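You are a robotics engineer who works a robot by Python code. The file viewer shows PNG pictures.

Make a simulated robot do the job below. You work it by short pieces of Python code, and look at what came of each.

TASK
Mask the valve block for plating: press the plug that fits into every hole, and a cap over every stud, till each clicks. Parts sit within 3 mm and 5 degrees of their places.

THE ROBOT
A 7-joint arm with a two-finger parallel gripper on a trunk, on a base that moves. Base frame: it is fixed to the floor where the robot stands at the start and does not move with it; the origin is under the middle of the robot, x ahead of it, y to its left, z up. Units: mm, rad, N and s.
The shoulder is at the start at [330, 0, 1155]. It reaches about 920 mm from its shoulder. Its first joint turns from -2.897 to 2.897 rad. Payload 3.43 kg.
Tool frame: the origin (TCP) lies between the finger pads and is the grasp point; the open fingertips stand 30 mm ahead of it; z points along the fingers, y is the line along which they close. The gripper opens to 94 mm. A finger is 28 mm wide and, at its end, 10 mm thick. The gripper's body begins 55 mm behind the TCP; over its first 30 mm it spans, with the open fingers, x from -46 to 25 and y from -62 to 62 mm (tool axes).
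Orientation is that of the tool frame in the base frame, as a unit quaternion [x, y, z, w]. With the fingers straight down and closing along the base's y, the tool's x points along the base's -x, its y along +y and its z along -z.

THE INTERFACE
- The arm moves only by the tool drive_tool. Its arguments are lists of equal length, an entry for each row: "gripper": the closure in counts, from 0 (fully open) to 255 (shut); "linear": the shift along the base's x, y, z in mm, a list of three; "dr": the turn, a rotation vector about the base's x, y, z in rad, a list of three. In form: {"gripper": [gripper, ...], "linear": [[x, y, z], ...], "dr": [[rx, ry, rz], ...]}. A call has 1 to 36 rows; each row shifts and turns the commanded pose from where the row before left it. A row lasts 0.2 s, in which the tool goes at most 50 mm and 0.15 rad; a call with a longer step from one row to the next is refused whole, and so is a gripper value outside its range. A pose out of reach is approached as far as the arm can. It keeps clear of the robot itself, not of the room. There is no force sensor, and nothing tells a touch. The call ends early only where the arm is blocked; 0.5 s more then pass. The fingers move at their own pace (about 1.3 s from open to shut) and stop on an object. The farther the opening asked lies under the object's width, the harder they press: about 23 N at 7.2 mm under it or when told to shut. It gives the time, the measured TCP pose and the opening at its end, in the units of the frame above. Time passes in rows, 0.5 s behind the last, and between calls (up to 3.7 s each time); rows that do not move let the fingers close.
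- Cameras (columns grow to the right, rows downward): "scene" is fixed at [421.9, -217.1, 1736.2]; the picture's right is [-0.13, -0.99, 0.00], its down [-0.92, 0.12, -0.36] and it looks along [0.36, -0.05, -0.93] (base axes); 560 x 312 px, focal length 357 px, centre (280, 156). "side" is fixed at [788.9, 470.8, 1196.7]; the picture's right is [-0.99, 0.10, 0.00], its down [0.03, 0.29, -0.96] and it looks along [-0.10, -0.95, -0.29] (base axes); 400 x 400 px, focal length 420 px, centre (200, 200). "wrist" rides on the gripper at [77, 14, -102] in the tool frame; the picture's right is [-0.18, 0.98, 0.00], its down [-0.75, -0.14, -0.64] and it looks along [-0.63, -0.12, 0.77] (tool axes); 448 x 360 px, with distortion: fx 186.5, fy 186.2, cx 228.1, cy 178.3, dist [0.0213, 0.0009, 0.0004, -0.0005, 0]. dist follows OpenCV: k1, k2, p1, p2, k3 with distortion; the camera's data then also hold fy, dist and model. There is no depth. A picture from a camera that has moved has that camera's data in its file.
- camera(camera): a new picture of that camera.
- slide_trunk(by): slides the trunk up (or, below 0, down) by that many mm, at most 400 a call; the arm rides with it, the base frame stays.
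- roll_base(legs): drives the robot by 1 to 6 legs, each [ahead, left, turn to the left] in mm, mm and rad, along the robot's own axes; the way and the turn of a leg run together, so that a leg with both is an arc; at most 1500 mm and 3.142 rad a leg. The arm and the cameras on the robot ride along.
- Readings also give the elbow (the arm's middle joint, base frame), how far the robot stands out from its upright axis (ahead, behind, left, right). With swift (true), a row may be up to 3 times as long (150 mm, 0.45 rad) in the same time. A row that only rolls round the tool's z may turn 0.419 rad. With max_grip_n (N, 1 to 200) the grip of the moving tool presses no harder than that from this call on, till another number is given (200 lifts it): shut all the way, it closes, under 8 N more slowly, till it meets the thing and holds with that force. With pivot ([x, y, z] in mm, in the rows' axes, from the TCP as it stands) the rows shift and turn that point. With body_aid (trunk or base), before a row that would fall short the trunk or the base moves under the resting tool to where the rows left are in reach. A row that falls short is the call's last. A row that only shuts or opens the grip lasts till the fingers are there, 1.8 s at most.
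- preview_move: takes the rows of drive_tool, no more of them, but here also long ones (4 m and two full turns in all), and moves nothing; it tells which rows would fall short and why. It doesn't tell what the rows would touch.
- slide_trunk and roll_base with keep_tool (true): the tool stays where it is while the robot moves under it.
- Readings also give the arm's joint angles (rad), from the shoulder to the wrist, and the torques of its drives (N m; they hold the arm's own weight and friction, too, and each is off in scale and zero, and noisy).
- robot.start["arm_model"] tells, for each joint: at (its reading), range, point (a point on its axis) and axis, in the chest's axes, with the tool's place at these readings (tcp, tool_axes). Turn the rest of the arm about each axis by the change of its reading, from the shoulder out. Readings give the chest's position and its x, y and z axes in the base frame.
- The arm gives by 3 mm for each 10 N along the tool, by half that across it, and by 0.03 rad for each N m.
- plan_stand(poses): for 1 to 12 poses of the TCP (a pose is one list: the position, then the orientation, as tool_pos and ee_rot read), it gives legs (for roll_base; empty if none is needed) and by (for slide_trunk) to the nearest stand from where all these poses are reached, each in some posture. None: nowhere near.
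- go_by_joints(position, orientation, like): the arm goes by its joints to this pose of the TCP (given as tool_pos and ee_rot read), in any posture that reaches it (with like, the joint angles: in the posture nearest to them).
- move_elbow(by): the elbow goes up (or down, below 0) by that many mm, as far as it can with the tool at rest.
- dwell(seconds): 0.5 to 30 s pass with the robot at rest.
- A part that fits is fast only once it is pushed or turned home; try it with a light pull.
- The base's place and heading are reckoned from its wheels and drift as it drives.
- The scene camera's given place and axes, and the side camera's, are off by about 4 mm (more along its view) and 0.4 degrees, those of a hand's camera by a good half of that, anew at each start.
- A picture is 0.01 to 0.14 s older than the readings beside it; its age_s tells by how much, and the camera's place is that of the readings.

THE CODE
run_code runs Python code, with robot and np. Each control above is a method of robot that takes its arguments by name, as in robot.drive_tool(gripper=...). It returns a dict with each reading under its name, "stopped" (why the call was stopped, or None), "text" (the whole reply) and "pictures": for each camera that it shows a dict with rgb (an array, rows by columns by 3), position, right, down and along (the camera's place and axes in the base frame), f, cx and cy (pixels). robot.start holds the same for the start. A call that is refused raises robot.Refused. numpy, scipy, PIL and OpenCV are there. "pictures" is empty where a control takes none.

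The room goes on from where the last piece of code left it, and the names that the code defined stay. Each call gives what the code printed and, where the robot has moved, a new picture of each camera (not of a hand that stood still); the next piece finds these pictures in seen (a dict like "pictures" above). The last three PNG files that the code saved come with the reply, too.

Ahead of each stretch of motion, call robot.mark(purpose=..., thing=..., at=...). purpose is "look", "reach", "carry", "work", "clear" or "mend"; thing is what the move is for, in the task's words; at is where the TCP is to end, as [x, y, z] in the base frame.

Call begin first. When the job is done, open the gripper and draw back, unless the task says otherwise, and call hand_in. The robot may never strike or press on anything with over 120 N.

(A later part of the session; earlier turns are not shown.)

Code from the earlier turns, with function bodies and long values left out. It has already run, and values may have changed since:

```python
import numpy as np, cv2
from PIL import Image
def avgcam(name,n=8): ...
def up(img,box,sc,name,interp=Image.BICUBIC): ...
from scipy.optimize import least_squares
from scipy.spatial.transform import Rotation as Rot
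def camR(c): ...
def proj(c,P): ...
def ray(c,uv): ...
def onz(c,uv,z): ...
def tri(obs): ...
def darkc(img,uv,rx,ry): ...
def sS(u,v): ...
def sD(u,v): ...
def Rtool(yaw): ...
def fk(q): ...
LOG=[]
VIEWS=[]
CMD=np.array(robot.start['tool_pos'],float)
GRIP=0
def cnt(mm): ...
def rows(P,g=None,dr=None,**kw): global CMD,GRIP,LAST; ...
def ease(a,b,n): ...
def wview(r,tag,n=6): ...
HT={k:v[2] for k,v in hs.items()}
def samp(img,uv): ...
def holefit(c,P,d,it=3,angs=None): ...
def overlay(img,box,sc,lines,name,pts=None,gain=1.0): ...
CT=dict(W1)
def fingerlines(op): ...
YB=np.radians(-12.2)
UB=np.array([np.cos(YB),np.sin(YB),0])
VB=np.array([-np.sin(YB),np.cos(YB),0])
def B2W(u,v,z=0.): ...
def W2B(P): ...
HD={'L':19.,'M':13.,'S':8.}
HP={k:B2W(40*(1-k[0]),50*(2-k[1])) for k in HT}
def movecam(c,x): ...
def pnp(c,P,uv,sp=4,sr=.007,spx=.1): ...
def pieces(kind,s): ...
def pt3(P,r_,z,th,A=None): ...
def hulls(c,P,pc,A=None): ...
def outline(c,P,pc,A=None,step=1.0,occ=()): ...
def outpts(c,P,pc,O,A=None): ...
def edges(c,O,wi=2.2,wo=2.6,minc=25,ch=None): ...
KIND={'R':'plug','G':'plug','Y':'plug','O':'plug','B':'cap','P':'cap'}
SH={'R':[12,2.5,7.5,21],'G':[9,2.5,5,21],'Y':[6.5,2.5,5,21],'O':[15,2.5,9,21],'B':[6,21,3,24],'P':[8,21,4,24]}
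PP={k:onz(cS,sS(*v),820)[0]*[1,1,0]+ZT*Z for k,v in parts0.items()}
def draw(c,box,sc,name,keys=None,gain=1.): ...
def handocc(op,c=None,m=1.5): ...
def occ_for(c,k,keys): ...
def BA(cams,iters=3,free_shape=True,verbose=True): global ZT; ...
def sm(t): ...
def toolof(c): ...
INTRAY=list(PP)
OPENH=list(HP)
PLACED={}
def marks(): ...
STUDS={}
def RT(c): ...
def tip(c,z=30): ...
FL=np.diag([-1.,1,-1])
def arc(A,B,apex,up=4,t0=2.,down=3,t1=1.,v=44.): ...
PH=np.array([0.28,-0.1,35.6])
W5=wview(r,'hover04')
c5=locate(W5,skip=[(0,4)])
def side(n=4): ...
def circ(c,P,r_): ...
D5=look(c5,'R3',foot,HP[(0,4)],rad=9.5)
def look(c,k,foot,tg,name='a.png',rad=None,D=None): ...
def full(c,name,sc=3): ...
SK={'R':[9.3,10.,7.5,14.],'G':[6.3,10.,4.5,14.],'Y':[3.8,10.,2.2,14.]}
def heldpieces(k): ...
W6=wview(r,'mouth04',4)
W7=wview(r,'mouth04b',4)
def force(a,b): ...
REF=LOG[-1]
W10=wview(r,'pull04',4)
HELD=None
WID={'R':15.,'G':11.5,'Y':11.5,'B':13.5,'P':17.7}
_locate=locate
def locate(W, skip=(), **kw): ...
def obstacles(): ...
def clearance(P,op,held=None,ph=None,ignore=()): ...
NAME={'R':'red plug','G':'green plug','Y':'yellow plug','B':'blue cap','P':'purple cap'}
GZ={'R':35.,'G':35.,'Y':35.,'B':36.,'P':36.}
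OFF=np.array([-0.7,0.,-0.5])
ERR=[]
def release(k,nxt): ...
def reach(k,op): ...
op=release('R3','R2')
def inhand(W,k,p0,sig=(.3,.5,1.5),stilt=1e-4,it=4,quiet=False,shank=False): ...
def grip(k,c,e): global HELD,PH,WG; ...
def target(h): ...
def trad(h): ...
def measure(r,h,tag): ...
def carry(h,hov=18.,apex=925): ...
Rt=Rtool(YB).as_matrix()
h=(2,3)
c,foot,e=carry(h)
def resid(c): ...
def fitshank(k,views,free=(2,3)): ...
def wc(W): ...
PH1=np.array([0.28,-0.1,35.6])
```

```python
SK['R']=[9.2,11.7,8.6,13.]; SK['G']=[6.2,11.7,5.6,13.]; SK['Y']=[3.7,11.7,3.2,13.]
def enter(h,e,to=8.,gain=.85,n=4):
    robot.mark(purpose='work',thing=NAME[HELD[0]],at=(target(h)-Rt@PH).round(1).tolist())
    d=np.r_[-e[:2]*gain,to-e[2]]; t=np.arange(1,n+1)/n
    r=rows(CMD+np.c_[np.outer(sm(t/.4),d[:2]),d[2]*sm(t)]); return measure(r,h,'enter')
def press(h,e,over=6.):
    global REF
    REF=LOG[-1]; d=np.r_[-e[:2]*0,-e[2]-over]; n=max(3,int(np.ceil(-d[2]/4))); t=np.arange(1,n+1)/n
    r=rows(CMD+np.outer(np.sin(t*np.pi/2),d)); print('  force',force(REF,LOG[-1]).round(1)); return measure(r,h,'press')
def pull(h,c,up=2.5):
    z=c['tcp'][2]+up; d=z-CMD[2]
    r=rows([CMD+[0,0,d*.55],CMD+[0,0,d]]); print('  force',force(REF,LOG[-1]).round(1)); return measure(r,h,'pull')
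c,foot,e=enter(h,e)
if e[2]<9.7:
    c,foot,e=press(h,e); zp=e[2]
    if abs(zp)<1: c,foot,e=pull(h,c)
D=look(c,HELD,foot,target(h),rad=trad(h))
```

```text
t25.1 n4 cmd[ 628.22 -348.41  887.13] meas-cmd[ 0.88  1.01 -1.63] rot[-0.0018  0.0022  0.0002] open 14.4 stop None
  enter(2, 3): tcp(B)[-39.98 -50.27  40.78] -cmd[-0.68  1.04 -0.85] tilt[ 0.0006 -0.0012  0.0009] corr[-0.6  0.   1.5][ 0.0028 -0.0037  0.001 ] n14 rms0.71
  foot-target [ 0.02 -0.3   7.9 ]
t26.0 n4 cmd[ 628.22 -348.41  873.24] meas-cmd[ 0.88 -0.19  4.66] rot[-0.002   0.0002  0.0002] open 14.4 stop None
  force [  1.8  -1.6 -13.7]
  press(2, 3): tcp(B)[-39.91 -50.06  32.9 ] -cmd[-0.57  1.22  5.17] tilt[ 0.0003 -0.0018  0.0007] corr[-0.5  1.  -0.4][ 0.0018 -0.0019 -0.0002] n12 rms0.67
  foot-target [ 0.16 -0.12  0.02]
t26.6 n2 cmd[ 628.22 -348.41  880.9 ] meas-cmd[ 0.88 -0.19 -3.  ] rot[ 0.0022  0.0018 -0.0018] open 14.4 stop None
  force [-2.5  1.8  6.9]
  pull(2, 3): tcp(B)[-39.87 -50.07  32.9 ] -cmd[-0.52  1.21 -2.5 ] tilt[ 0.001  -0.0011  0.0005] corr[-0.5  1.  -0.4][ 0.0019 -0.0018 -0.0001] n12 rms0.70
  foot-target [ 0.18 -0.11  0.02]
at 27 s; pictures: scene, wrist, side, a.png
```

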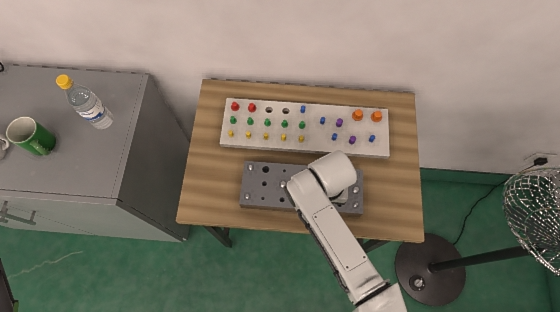

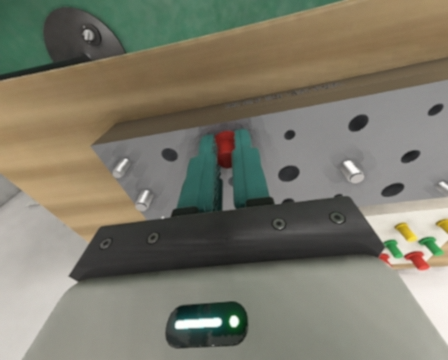

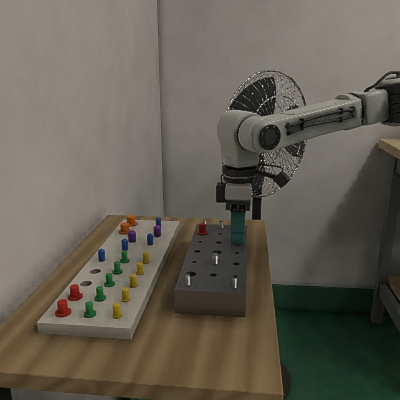

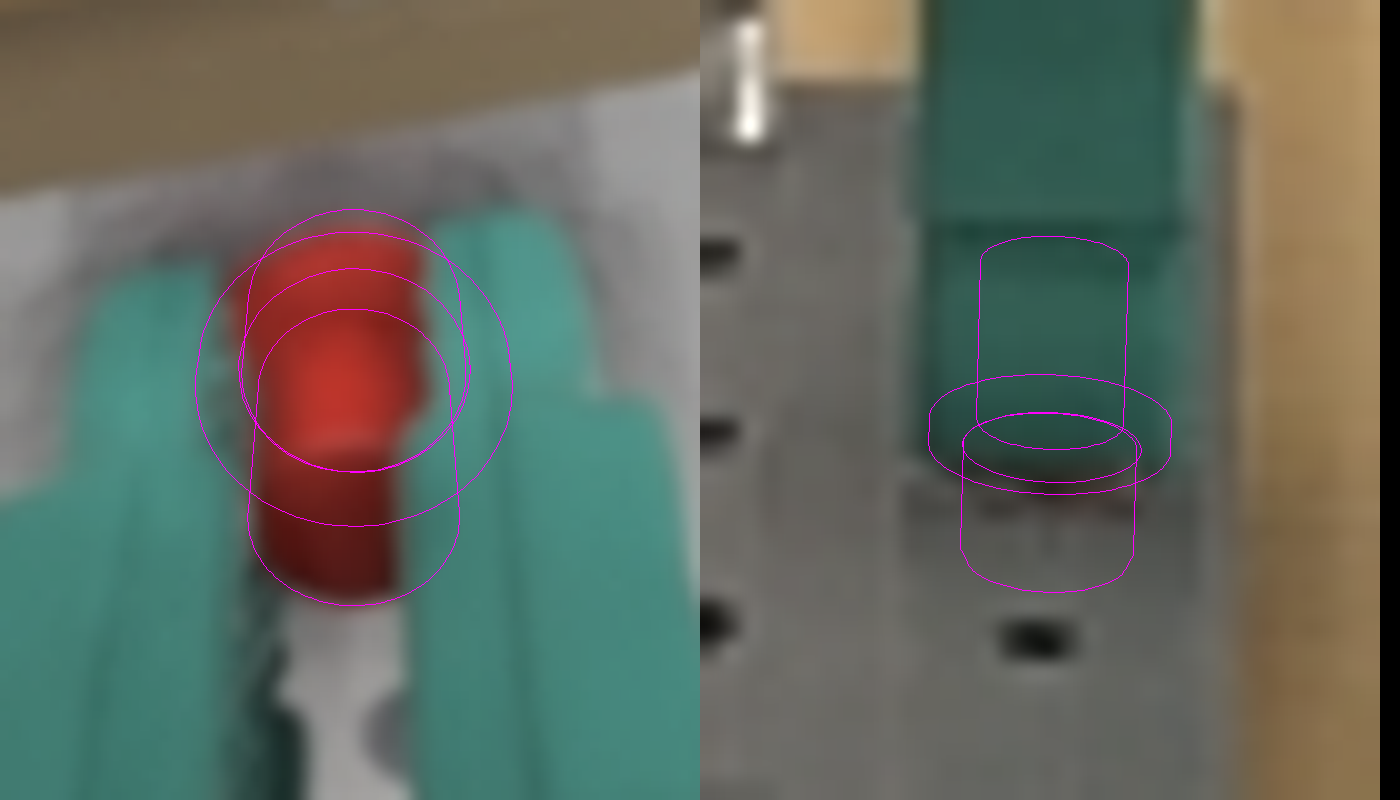

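```python
GZ.update(R=35.5,G=35.5,Y=35.5)
BIAS=np.array([0.15,-0.13,0.])
def measure(r,h,tag):
    W=wview(r,tag+str(h),4); c=locate(W,skip=[h],quiet=True); foot=c['tcp']+RT(c)@PH-BIAS; e=foot-target(h)
    print('  ',tag,h,'foot-target',e.round(2),'tcp-cmd',(c['tcp']-CMD).round(2),'tilt',c['tilt'].round(4),'n',c['n'],'rms',round(c['rms'],2)); ERR.append((W['q'],c['tcp']-CMD,tag)); return c,foot,e
DONE={'R3':(0,4)}
def commit(h):
    global HELD
    k=HELD; PLACED[k]=target(h).copy(); DONE[k]=h
    if h in HP: OPENH.remove(h)
    else: SPOS[h]=STUDS[h]
    HELD=None; return k
SPOS={}
def fetch(hprev,k,h):
    global c,foot,e
    kp=commit(hprev); op=release(kp,k); c,e=reach(k,op)
    assert np.hypot(e[0],e[1])<4 and abs(e[2])<4
    grip(k,c,e); c,foot,e=carry(h)
def fit(h):
    global c,foot,e
    if HELD[0] in SK: inhand(VIEWS[-1],HELD,PH,sig=(1,.3,.05),stilt=.05,shank=True)
    assert np.hypot(e[0],e[1])<4
    c,foot,e=enter(h,e)
    assert e[2]<9.7,'did not enter'
    c,foot,e=press(h,e); zp=e[2]
    assert abs(zp)<1,'not flush'
    c,foot,e=pull(h,c)
    assert e[2]-zp<0.7,'came loose'
    print('== holds',HELD,h)
fetch((2,3),'R1',(1,2)); h=(1,2); fit(h); D=look(c,HELD,foot,target(h),rad=trad(h))
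```

```text
t27.6 n1 cmd[ 628.22 -348.41  880.9 ] meas-cmd[-0.62  0.11 -0.7 ] rot[ 0.0002  0.002  -0.0018] open 29.7 stop None
clear ((np.float64(1.9), 'R2'), np.float64(4.9))
t31.5 n17 cmd[ 941.54 -199.99  856.3 ] meas-cmd[-0.84  1.69 -1.6 ] rot[0.0002 0.002  0.0022] open 29.7 stop None
  atR1: tcp(B)[234.8  160.26  10.48] -cmd[-0.94  0.32 -0.32] tilt[ 0.0012 -0.0032  0.0013] corr[-1.1  0.1  0.4][ 0.0018 -0.0062 -0.0002] n10 rms0.48
  grip err (u,v,z) [-0.2   0.33  0.18]
t32.2 n1 cmd[ 941.54 -199.99  856.3 ] meas-cmd[-0.54  1.69 -1.1 ] rot[0.0002 0.002  0.0022] open 14.9 stop None
  gripR1: tcp(B)[235.28 160.84  10.72] -cmd[-0.34  0.78 -0.08] tilt[ 0.0014 -0.0027  0.0015] corr[-0.7  0.5  0.2][ 0.002  -0.0059 -0.    ] n10 rms0.47
  before [-0.2  -0.33 35.68] after [ 0.27 -0.91 35.92]
  in hand [ 0.14 -0.07 35.82] tilt -0.0 n 55 rms 0.17
clear ((np.float64(19.2), 'G1'), np.float64(5.0))
t35.5 n15 cmd[ 678.09 -306.66  899.82] meas-cmd[-2.59 -0.04  0.58] rot[0.0002 0.002  0.0022] open 14.9 stop None
   hover (1, 2) foot-target [-1.49  0.45 18.55] tcp-cmd [-2.09  0.32  0.05] tilt [-0.0001 -0.0014  0.0008] n 14 rms 0.84
  in hand [2.100e-01 3.000e-02 3.582e+01] tilt -0.012 n 51 rms 0.16
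t36.6 n4 cmd[ 679.35 -307.04  889.27] meas-cmd[-0.75 -0.46  0.43] rot[-0.0013  0.0062 -0.0018] open 14.9 stop None
   enter (1, 2) foot-target [ 0.31 -0.07  8.69] tcp-cmd [-1.47  0.2   0.74] tilt [-0.0006  0.0008  0.0004] n 14 rms 0.92
t37.5 n4 cmd[ 679.35 -307.04  874.58] meas-cmd[-1.55 -0.56  6.22] rot[-0.0035  0.0044 -0.0018] open 14.9 stop None
  force [  3.5  -0.7 -16.4]
   press (1, 2) foot-target [ 0.05 -0.02 -0.01] tcp-cmd [-1.7   0.36  6.73] tilt [-0.0035  0.0016 -0.    ] n 14 rms 0.87
t38.1 n2 cmd[ 679.35 -307.04  883.81] meas-cmd[-1.55 -0.56 -3.01] rot[-0.0033  0.0064  0.0022] open 14.9 stop None
  force [-1.6 -0.8  6.9]
   pull (1, 2) foot-target [ 0.05 -0.01  0.02] tcp-cmd [-1.69  0.35 -2.48] tilt [-0.003   0.0021  0.001 ] n 14 rms 0.87
== holds R1 (1, 2)
at 38 s; pictures: scene, wrist, side, a.png
```

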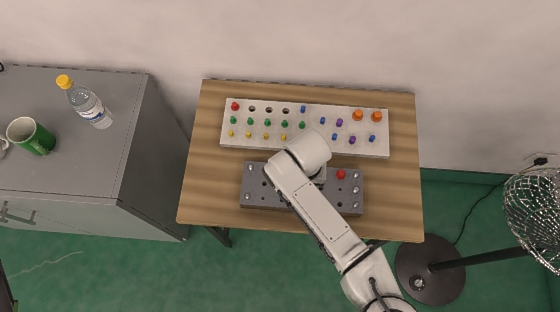

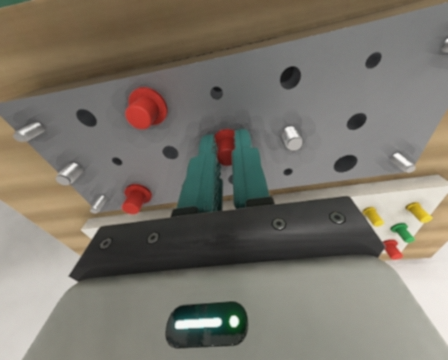

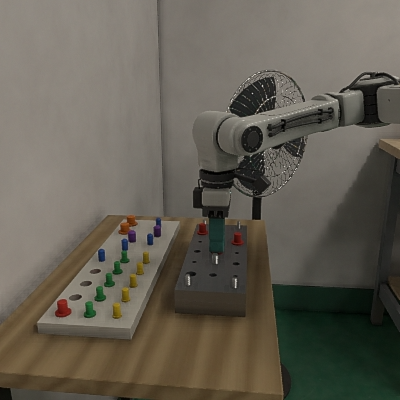

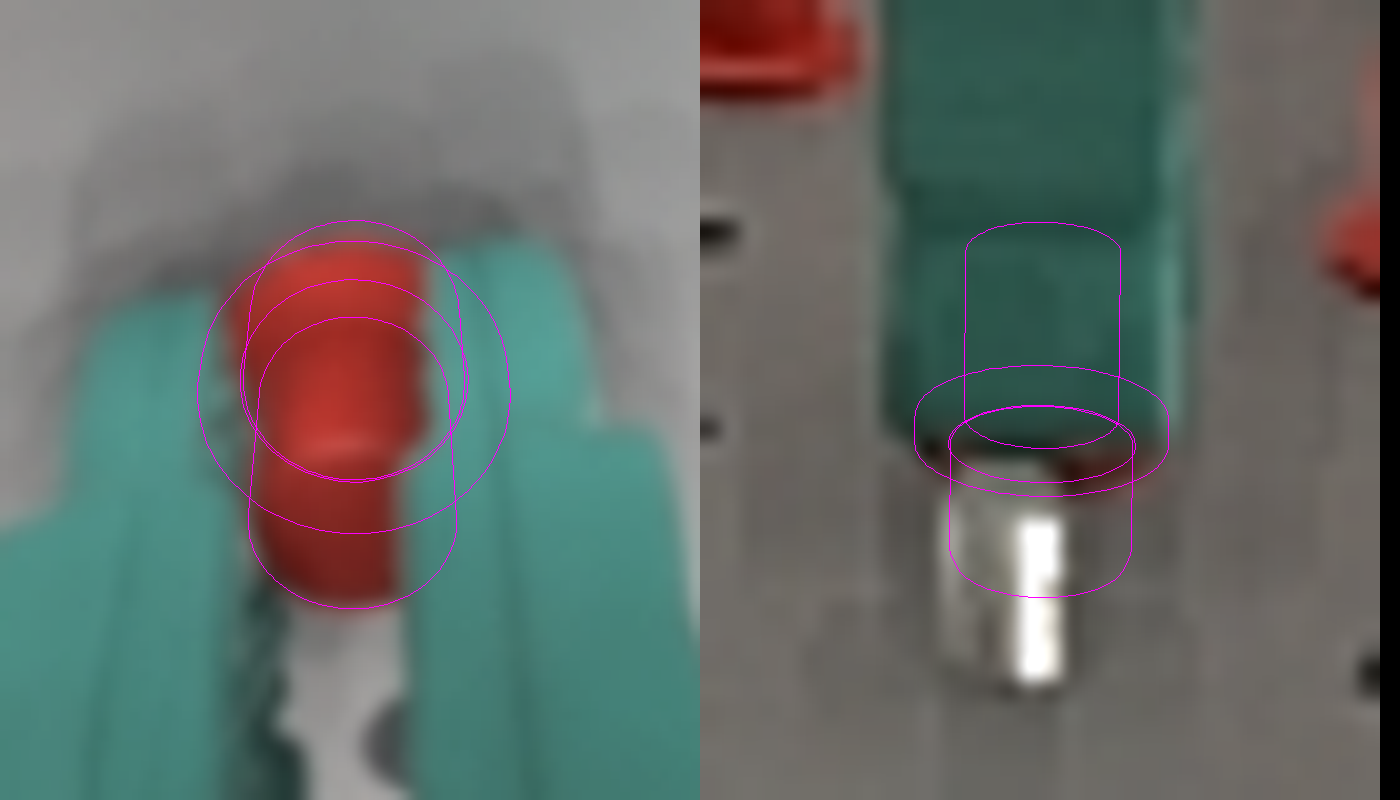

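```python
OFF=np.array([-0.9,0.3,-0.6])
fetch((1,2),'R0',(0,0)); h=(0,0); fit(h); D=look(c,HELD,foot,target(h),rad=trad(h))
Wt=[W for W in VIEWS if W['tag']=='atR0'][-1]
INTRAY.append('R0'); ct=locate(Wt,skip=['R0']); INTRAY.remove('R0')
for k in('R1','R2','R3'): 
    P,d,er=holefit(ct,PP[k],19.5); print(k,(P-PP[k]).round(2),round(d,2),round(er,2))
up(Wt['rgb'],(0,0,448,240),3,'b.png')
```

```text
t38.9 n1 cmd[ 679.35 -307.04  883.81] meas-cmd[0.85 0.04 0.09] rot[-0.0044 -0.0035  0.0022] open 29.7 stop None
clear ((np.float64(2.5), 'R0'), np.float64(7.7))
t42.5 n16 cmd[ 952.31 -151.42  856.4 ] meas-cmd[-2.21  1.02 -0.1 ] rot[-0.004   0.0004  0.0002] open 29.7 stop None
  atR0: tcp(B)[234.65 210.04  10.77] -cmd[-1.33  0.43 -0.13] tilt[-0.0024 -0.0038  0.0022] corr[-0.3  0.2 -1.1][ 0.0015 -0.003   0.0016] n8 rms0.51
  grip err (u,v,z) [-0.3  -0.01  0.47]
t43.3 n1 cmd[ 952.31 -151.42  856.4 ] meas-cmd[-1.81  1.02 -0.2 ] rot[-0.004   0.0004  0.0002] open 14.8 stop None
  gripR0: tcp(B)[234.77 209.77  10.54] -cmd[-1.27  0.15 -0.36] tilt[-0.0024 -0.0039  0.002 ] corr[-0.6  0.1 -1.3][ 0.0013 -0.0034  0.0013] n8 rms0.50
  before [-3.000e-01  1.000e-02  3.597e+01] after [-0.18  0.28 35.75]
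  in hand [-2.900e-01 -3.000e-02  3.547e+01] tilt -0.0 n 53 rms 0.14
clear ((np.float64(17.4), 's00'), np.float64(5.0))
t46.3 n13 cmd[ 738.09 -217.61  899.57] meas-cmd[-0.69  1.01  0.03] rot[-0.002   0.0002  0.0002] open 14.8 stop None
   hover (0, 0) foot-target [ 0.22  0.54 17.93] tcp-cmd [-0.58  0.83 -0.67] tilt [-0.0033 -0.0015  0.0009] n 17 rms 0.98
  in hand [-1.200e-01  3.000e-02  3.547e+01] tilt 0.006 n 50 rms 0.21
t47.4 n4 cmd[ 737.9  -218.07  889.64] meas-cmd[-0.5   1.17 -0.54] rot[-0.004   0.0004  0.0002] open 14.8 stop None
   enter (0, 0) foot-target [0.05 0.35 8.23] tcp-cmd [-0.6   1.12 -0.44] tilt [-0.004  -0.0026  0.0009] n 15 rms 1.09
t48.4 n4 cmd[ 737.9  -218.07  875.41] meas-cmd[-0.4  -0.23  6.19] rot[-0.002   0.0002  0.0002] open 14.8 stop None
  force [  3.6  -1.1 -16. ]
   press (0, 0) foot-target [-0.    0.04 -0.16] tcp-cmd [-0.66  0.77  5.4 ] tilt [-0.0028 -0.0027  0.0012] n 15 rms 1.22
t49.0 n2 cmd[ 737.9  -218.07  883.31] meas-cmd[-0.4  -0.23 -1.71] rot[-0.002   0.0002  0.0002] open 14.8 stop None
  force [-1.8 -0.1  2.6]
   pull (0, 0) foot-target [ 0.    0.05 -0.12] tcp-cmd [-0.64  0.77 -2.47] tilt [-0.0026 -0.0022  0.0012] n 15 rms 1.21
== holds R0 (0, 0)
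  atR0: tcp(B)[234.65 210.04  10.77] -cmd[-1.33  0.43 -0.13] tilt[-0.0024 -0.0038  0.0022] corr[-0.3  0.2 -1.1][ 0.0015 -0.003   0.0016] n8 rms0.51
R1 [-0.29 -0.01  0.  ] 21.32 0.12
R2 [-0.1  0.2  0. ] 21.44 0.11
R3 [-0.07  0.29  0.  ] 21.4 0.07
at 49 s; pictures: scene, wrist, side, a.png, b.png
```

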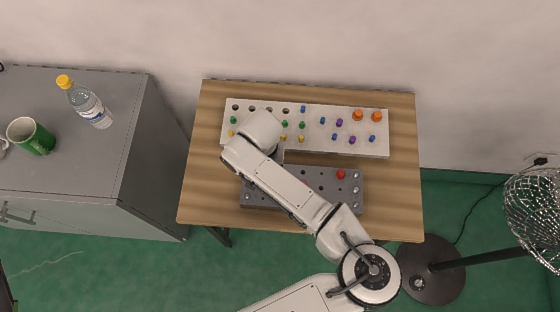

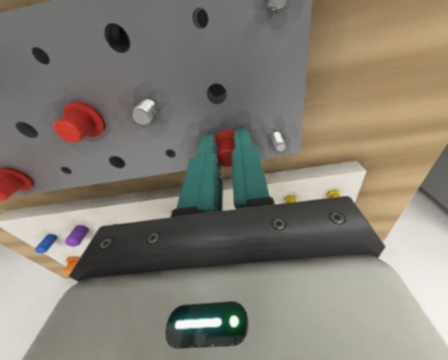

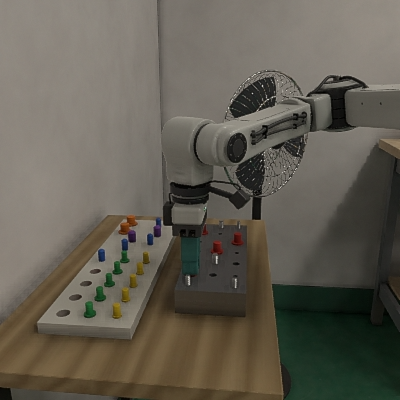

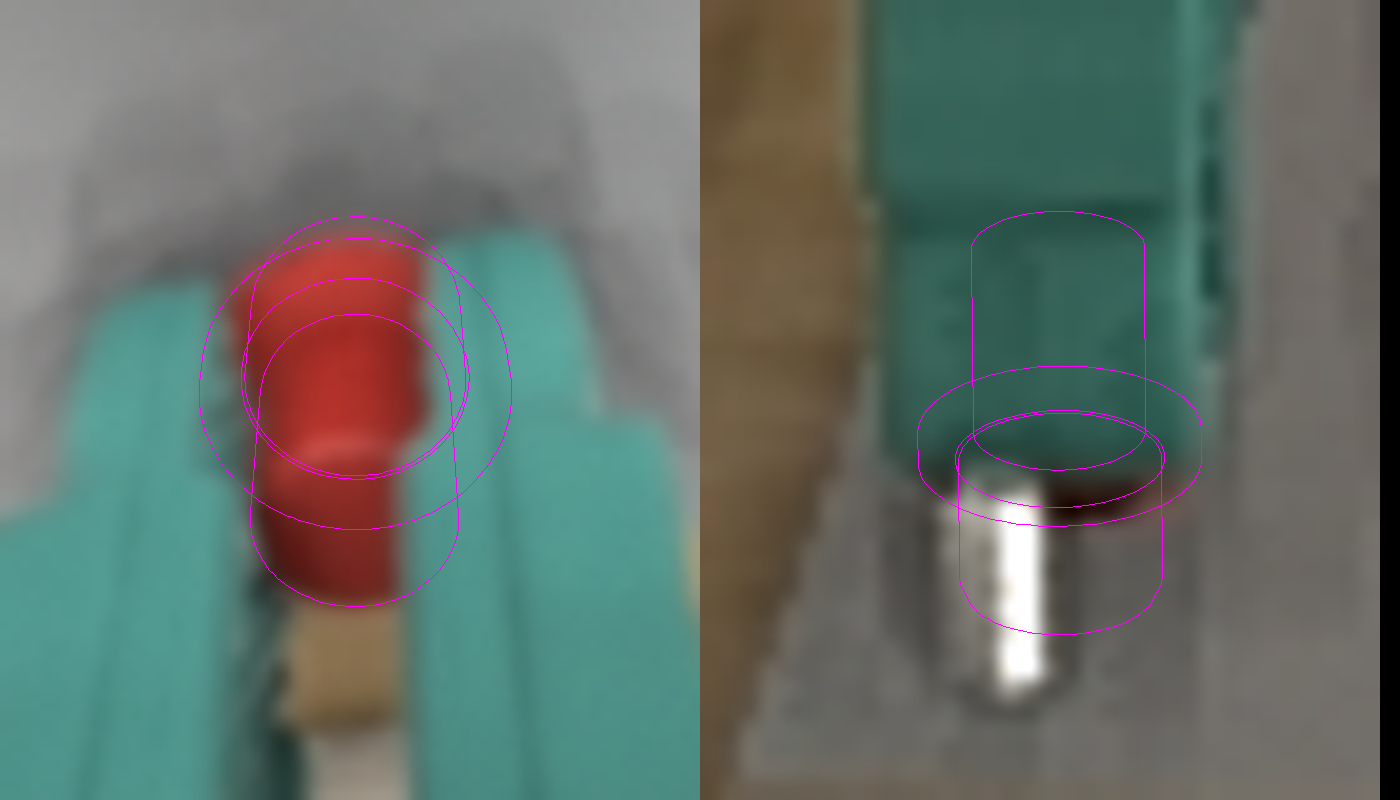

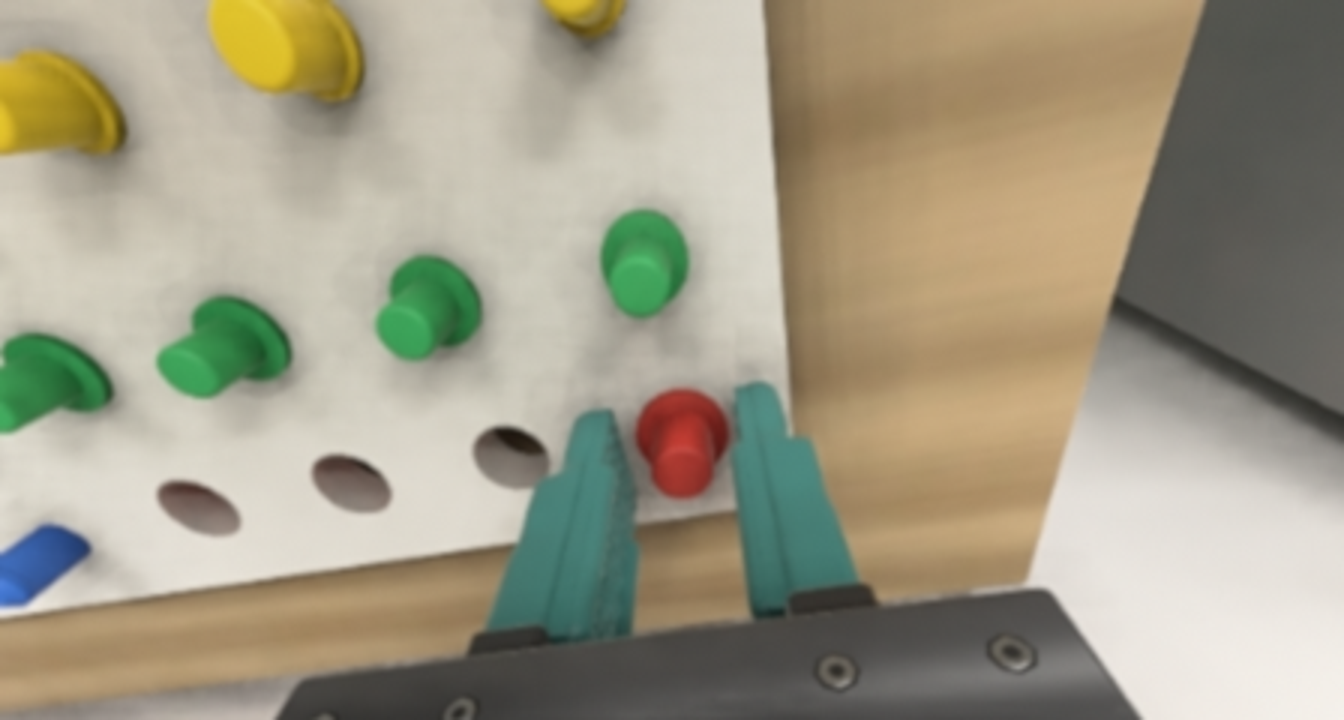

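```python
HD.update(L=19.3,M=13.3,S=8.2,tR=21.4,tG=15.4,tY=10.4)
def addtray(k):
    if k[0] in 'RGY' and 't'+k not in HP: HP['t'+k]=PP[k].copy(); HT['t'+k]='t'+k[0]; OPENH.append('t'+k)
for k in('R0','R1','R2','R3'): addtray(k)
_commit=commit
def commit(h):
    k=_commit(h); addtray(k); return k
def locate(W,skip=(),**kw):
    sk=list(skip); cb=W2B(W['position'])
    for k,P in [(k,PP[k]) for k in INTRAY]+[(k,HP[k]) for k in OPENH if isinstance(k,str)]:
        p=W2B(P)
        if cb[0]<62:
            a=(0-cb[2])/(p[2]-cb[2]); u=cb[0]+a*(p[0]-9-cb[0])
            if u<66: sk.append(k)
    # the gap between the fingers is left out too
    gap=cv2.convexHull(proj(CT,np.array([[x,y,z] for x in(-14,14) for y in(-W['opening']/2,W['opening']/2) for z in(-30,36)])).astype(np.float32))[:,0]
    return _locate(W,skip=sk,extra_occ=[gap],**kw)
def pull(h,c,up=3.):
    z=c['tcp'][2]+up; d=z-CMD[2]
    r=rows([CMD+[0,0,d*.55],CMD+[0,0,d]]); print('  force',force(REF,LOG[-1]).round(1)); return measure(r,h,'pull')
fetch((0,0),'G0',(1,0)); h=(1,0); D=look(c,HELD,foot,target(h),rad=trad(h))
```

```text
t49.8 n1 cmd[ 737.9  -218.07  883.31] meas-cmd[ 0.6   0.37 -0.51] rot[-0.002   0.0002  0.0002] open 29.5 stop None
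clear ((np.float64(4.3), 'R0'), np.float64(7.2))
t52.9 n11 cmd[ 908.33 -141.91  856.4 ] meas-cmd[ 0.77 -0.09  1.4 ] rot[-0.002   0.0002  0.0002] open 29.5 stop None
  atG0: tcp(B)[191.18 209.31  10.99] -cmd[ 0.01 -0.61  0.09] tilt[-0.0014 -0.004   0.0011] corr[-0.3  0.3 -0.4][ 0.0007 -0.0038 -0.0002] n11 rms0.38
  grip err (u,v,z) [ 1.23 -0.71  0.69]
t53.6 n1 cmd[ 907.49 -141.15  856.4 ] meas-cmd[-0.89  0.15 -0.4 ] rot[-0.002   0.0002  0.0002] open 29.5 stop None
t54.5 n1 cmd[ 907.49 -141.15  856.4 ] meas-cmd[-0.49  0.15 -1.6 ] rot[-0.002   0.0002  0.0002] open 10.8 stop None
  gripG0: tcp(B)[189.43 209.97  10.24] -cmd[-0.72 -0.35 -0.66] tilt[-0.0007 -0.0048  0.0011] corr[-0.1 -0.6  0.9][ 0.0016 -0.0052 -0.0011] n11 rms0.43
  before [ 1.23  0.71 36.18] after [-5.000e-01  2.000e-02  3.544e+01]
  in hand [-7.00e-01  1.00e-02  3.51e+01] tilt -0.0 n 27 rms 0.2
clear ((np.float64(6.1), 'R0'), np.float64(5.0))
t57.4 n13 cmd[ 698.59 -209.11  899.2 ] meas-cmd[-1.19  1.21 -0.1 ] rot[-0.002   0.0002  0.0002] open 10.8 stop None
   hover (1, 0) foot-target [-0.96  1.28 18.86] tcp-cmd [-1.8   1.56  0.26] tilt [-0.0032 -0.0025  0.0012] n 11 rms 0.75
at 57 s; pictures: scene, wrist, side, a.png
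```

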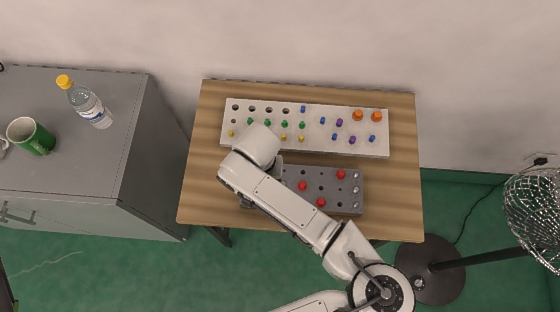

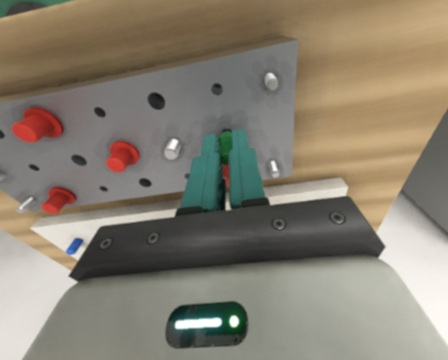

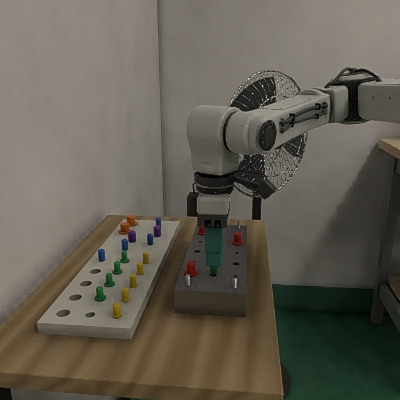

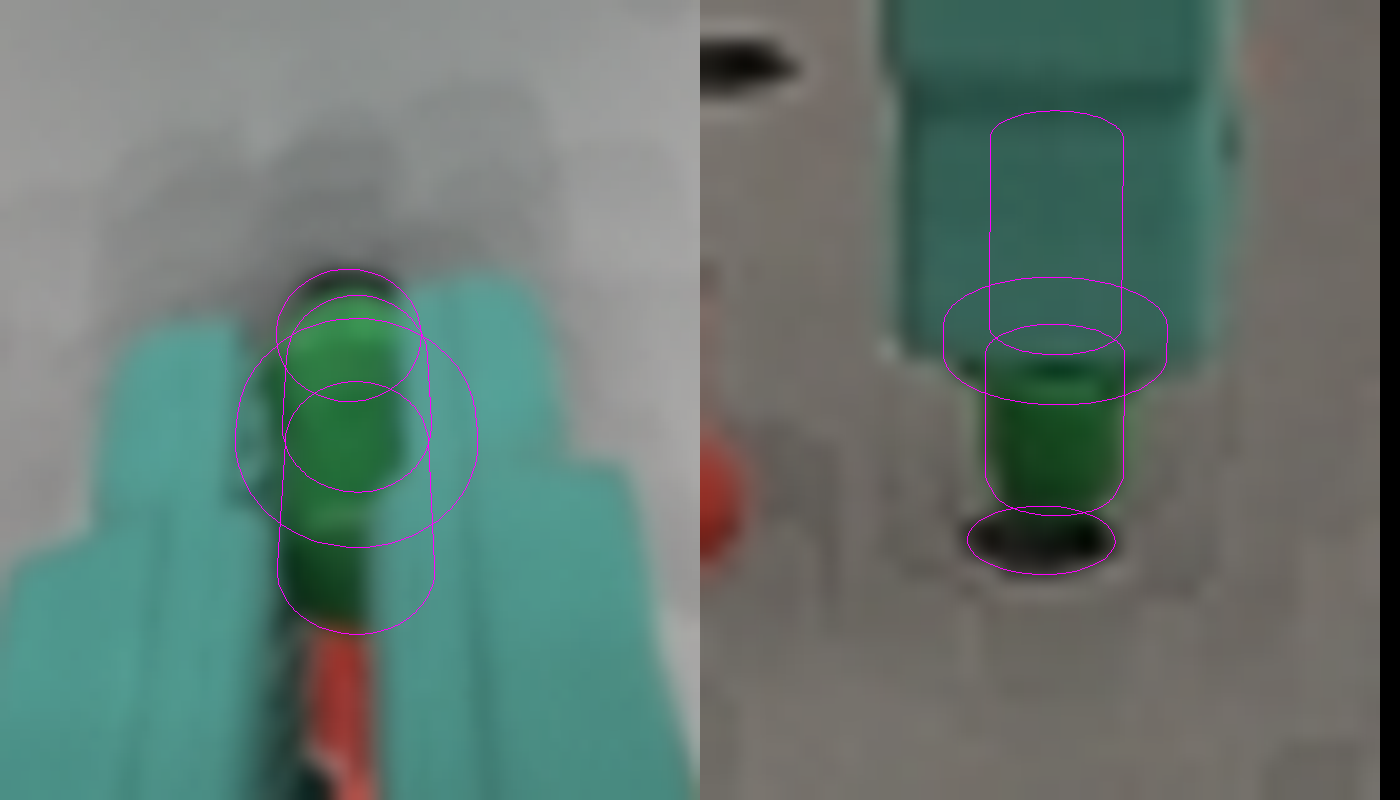

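```python
fit(h); D=look(c,HELD,foot,target(h),rad=trad(h))
```

```text
in hand [-0.47 -0.09 35.1 ] tilt -0.011 n 25 rms 0.15
t58.5 n4 cmd[ 699.41 -210.2   888.34] meas-cmd[-0.61  2.4   0.76] rot[0.0022 0.0018 0.0022] open 10.8 stop None
   enter (1, 0) foot-target [ 0.29 -0.02  8.6 ] tcp-cmd [-1.36  1.3   0.86] tilt [-0.0018 -0.0025  0.0008] n 11 rms 0.79
t59.4 n4 cmd[ 699.41 -210.2   873.74] meas-cmd[-0.91  1.5   8.56] rot[0.0022 0.0018 0.0022] open 10.8 stop None
  force [  4.5  -2.4 -16.2]
   press (1, 0) foot-target [ 0.06 -0.01 -0.12] tcp-cmd [-1.56  1.25  6.74] tilt [ 0.0001 -0.0016  0.0013] n 11 rms 0.81
t60.3 n2 cmd[ 699.41 -210.2   883.48] meas-cmd[-0.91  0.3  -1.08] rot[0.0042 0.0016 0.0022] open 10.8 stop None
  force [ 0.3 -1.   3.3]
   pull (1, 0) foot-target [ 0.21 -0.15  0.05] tcp-cmd [-1.38  1.11 -2.83] tilt [-0.0002 -0.0006  0.0013] n 11 rms 0.79
== holds G0 (1, 0)
at 60 s; pictures: scene, wrist, side, a.png
```

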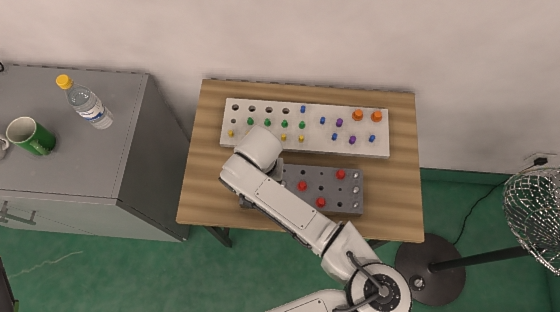

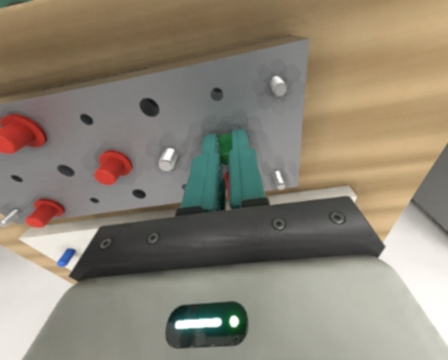

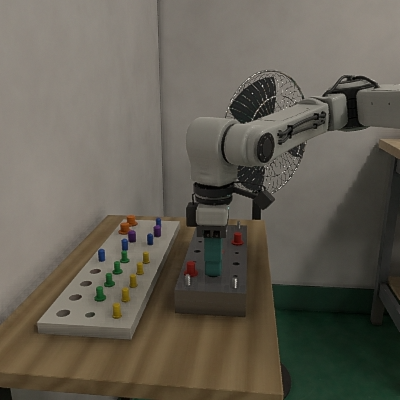

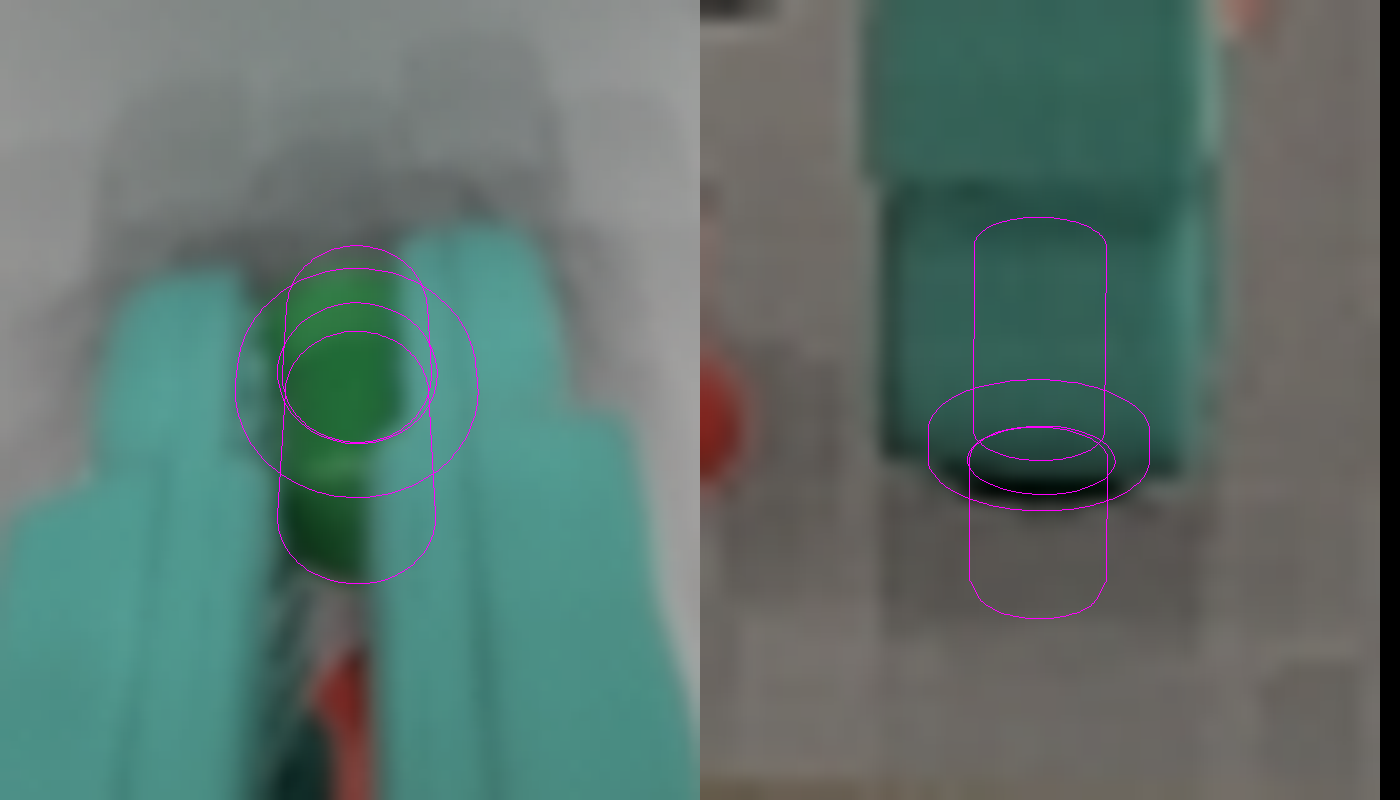

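```python
def release(k,nxt):
    op=max(WID[k[0]],WID[nxt[0]] if nxt else 0)+15
    robot.mark(purpose='clear',thing=NAME[k[0]],at=(c['tcp']+[0,0,30]).round(1).tolist())
    Pn=CMD.copy(); Pn[2]=c['tcp'][2]+0.8
    rows([Pn,Pn],[GRIP,cnt(op)]); return op
def grip(k,c,e):
    global PH,HELD,WG
    pre=RT(c).T@(PP[k]-c['tcp']); lim=2. if k[0] in SK else 1.3
    if abs(e@VB)>lim or abs(e@UB)>3 or abs(e[2])>2.8:
        Pn=CMD-e*[.8,.8,.8 if abs(e[2])>1.5 else 0]; r=rows([Pn,Pn],[GRIP,255])
    else: r=rows([CMD],255)
    W=wview(r,'grip'+k,4); c2=locate(W,skip=[k]); WG=W
    p0=RT(c2).T@(PP[k]-c2['tcp']); print('  before',pre.round(2),'after',p0.round(2)); ERR.append((W['q'],c2['tcp']-CMD,'grip'))
    p0[1]=-0.05
    x,m=inhand(W,k,p0,sig=(.4,.2,.5)); PH=x[:3]; HELD=k; INTRAY.remove(k)
    assert abs(r['opening']-WID[k[0]])<2.5,'odd opening'
def pull(h,c,up=3.5):
    z=c['tcp'][2]+up; d=z-CMD[2]
    r=rows([CMD+[0,0,d*.55],CMD+[0,0,d]]); print('  force',force(REF,LOG[-1]).round(1)); return measure(r,h,'pull')
OFF=np.array([-1.0,0.5,-0.4])
hp=h
for k,h in[('G1',(2,1)),('G2',(0,2))]:
    fetch(hp,k,h); fit(h); hp=h
D=look(c,HELD,foot,target(h),rad=trad(h)); full(c,'b.png')
```

```text
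t61.1 n2 cmd[ 699.41 -210.2   881.45] meas-cmd[-1.21  0.7   0.75] rot[ 0.0016 -0.0042  0.0022] open 26.6 stop None
clear ((np.float64(2.7), 'G0'), np.float64(5.6))
t63.8 n12 cmd[ 897.86 -190.98  856.2 ] meas-cmd[ 0.54  0.88 -0.9 ] rot[ 0.002  -0.0002  0.0022] open 26.6 stop None
  atG1: tcp(B)[191.2  159.19  10.45] -cmd[-0.1  -0.53 -0.25] tilt[ 0.0028 -0.0039  0.0018] corr[ 0.4 -0.7  1.3][ 0.0018 -0.0036  0.0011] n13 rms0.45
  grip err (u,v,z) [ 1.22 -0.69  0.15]
t64.6 n1 cmd[ 897.86 -190.98  856.2 ] meas-cmd[ 0.74  0.88 -1.2 ] rot[ 0.002  -0.0002  0.0022] open 10.6 stop None
  gripG1: tcp(B)[191.39 159.2    9.7 ] -cmd[ 0.1  -0.55 -1.  ] tilt[ 0.0028 -0.0044  0.0022] corr[ 0.5 -0.8  0.8][ 0.0018 -0.0037  0.0013] n13 rms0.51
  before [ 1.22  0.69 35.65] after [ 1.42  0.67 34.9 ]
  in hand [ 1.110e+00 -3.000e-02  3.494e+01] tilt -0.0 n 29 rms 0.24
clear ((np.float64(8.0), 's11'), np.float64(5.0))
t68.0 n14 cmd[ 650.8  -250.08  898.84] meas-cmd[-2.2  -1.22  0.36] rot[ 0.002  -0.0002  0.0022] open 10.6 stop None
   hover (2, 1) foot-target [-0.76 -1.   19.28] tcp-cmd [-1.74 -0.68  0.89] tilt [ 0.0015 -0.0035  0.0015] n 10 rms 0.49
  in hand [ 1.35  0.21 34.94] tilt 0.003 n 27 rms 0.22
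t69.1 n4 cmd[ 651.45 -249.23  887.56] meas-cmd[-0.95 -0.37 -0.46] rot[ 0.002  -0.0002  0.0022] open 10.6 stop None
   enter (2, 1) foot-target [ 0.07 -0.16  7.64] tcp-cmd [-1.53 -0.67  0.52] tilt [ 0.001  -0.0029  0.0018] n 10 rms 0.55
t70.1 n4 cmd[ 651.45 -249.23  873.92] meas-cmd[-0.65 -1.07  7.58] rot[0.     0.     0.0042] open 10.6 stop None
  force [  2.7  -1.1 -17.3]
   press (2, 1) foot-target [ 0.15  0.08 -0.25] tcp-cmd [-1.42 -0.38  6.27] tilt [-0.0004 -0.002   0.0018] n 9 rms 0.59
t71.0 n2 cmd[ 651.45 -249.23  883.69] meas-cmd[-0.95 -1.57  0.41] rot[ 0.002  -0.0002  0.0022] open 10.6 stop None
  force [-0.5 -0.5  1.5]
   pull (2, 1) foot-target [0.37 0.04 3.65] tcp-cmd [-1.26 -0.47  0.4 ] tilt [ 0.0007 -0.0037  0.0015] n 9 rms 0.53
Traceback (most recent call last):
  File "code33", line 24, in <module>
    fetch(hp,k,h); fit(h); hp=h
                   ~~~^^^
  File "code29", line 29, in fit
    assert e[2]-zp<0.7,'came loose'
           ^^^^^^^^^^^
AssertionError: came loose
at 71 s; pictures: scene, wrist, side
```

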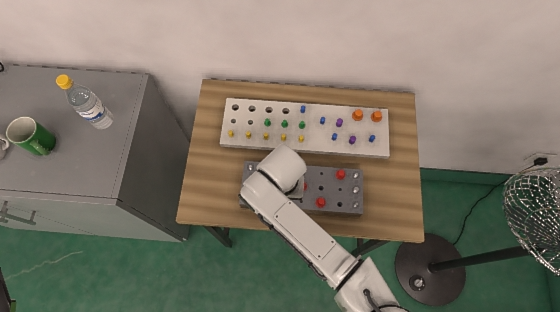

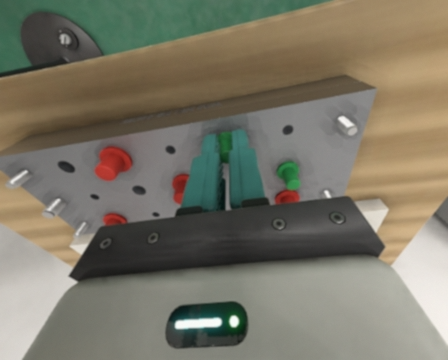

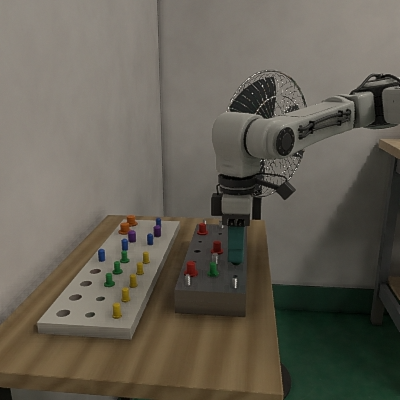

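```python
for W in VIEWS[-5:]:
    print(W['tag'],end=' '); inhand(W,HELD,PH,sig=(.05,.2,3),stilt=1e-4,shank=('hover' in W['tag']))
ims=[overlay(W['rgb'],(207,118,243,175),11,[],None,gain=1.4) for W in VIEWS[-4:]]
I=Image.new('RGB',(396*4,627))
for i,a in enumerate(ims): I.paste(a,(396*i,0))
I.save('b.png')
D=look(c,HELD,foot,target(h),rad=trad(h))
for L in LOG[-12:]: print(L['t'],L['cmd'].round(1),L['tool_pos'],L['joint torques'])
```

```text
gripG1   in hand [ 1.110e+00 -1.000e-02  3.492e+01] tilt -0.0 n 28 rms 0.17
hover(2, 1)   in hand [ 1.11  0.07 35.41] tilt 0.0 n 26 rms 0.24
enter(2, 1)   in hand [1.120e+00 1.000e-02 3.624e+01] tilt 0.0 n 29 rms 0.61
press(2, 1)   in hand [ 1.110e+00 -2.000e-02  3.535e+01] tilt 0.0 n 28 rms 0.11
pull(2, 1)   in hand [ 1.120e+00 -3.000e-02  3.553e+01] tilt 0.0 n 29 rms 0.17
54.5 [ 907.5 -141.1  856.4] [907.0, -141.0, 854.8] [-0.13, 20.93, 9.5, 1.2, -1.09, 0.06, 0.04]
57.4 [ 698.6 -209.1  899.2] [697.4, -207.9, 899.1] [0.2, 15.16, 9.14, 1.56, -1.15, 0.08, 0.09]
58.5 [ 699.4 -210.2  888.3] [698.8, -207.8, 889.1] [-0.38, 15.31, 8.89, 0.72, -1.3, -0.02, 0.02]
59.4 [ 699.4 -210.2  873.7] [698.5, -208.7, 882.3] [-0.41, 12.09, 4.35, -1.26, -1.49, 0.17, 0.01]
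60.3 [ 699.4 -210.2  883.5] [698.5, -209.9, 882.4] [-0.24, 16.58, 9.89, 0.58, -2.0, -0.17, 0.03]
61.1 [ 699.4 -210.2  881.5] [698.2, -209.5, 882.2] [-0.34, 14.87, 8.78, 1.34, -1.18, 0.14, 0.02]
63.8 [ 897.9 -191.   856.2] [898.4, -190.1, 855.3] [0.0, 20.95, 9.49, 1.43, -1.18, 0.11, 0.11]
64.6 [ 897.9 -191.   856.2] [898.6, -190.1, 855.0] [0.02, 20.86, 9.29, 1.16, -1.07, 0.01, 0.07]
68.0 [ 650.8 -250.1  898.8] [648.6, -251.3, 899.2] [0.01, 14.49, 8.86, 1.71, -1.17, 0.13, 0.11]
69.1 [ 651.5 -249.2  887.6] [650.5, -249.6, 887.1] [-0.49, 14.57, 8.83, 1.76, -1.17, 0.08, 0.09]
70.1 [ 651.5 -249.2  873.9] [650.8, -250.3, 881.5] [-0.83, 11.08, 3.6, 0.35, -0.61, 0.44, 0.03]
71.0 [ 651.5 -249.2  883.7] [650.5, -250.8, 884.1] [-0.38, 15.39, 9.06, 1.62, -1.07, 0.07, 0.02]
at 71 s; pictures: b.png, a.png
```

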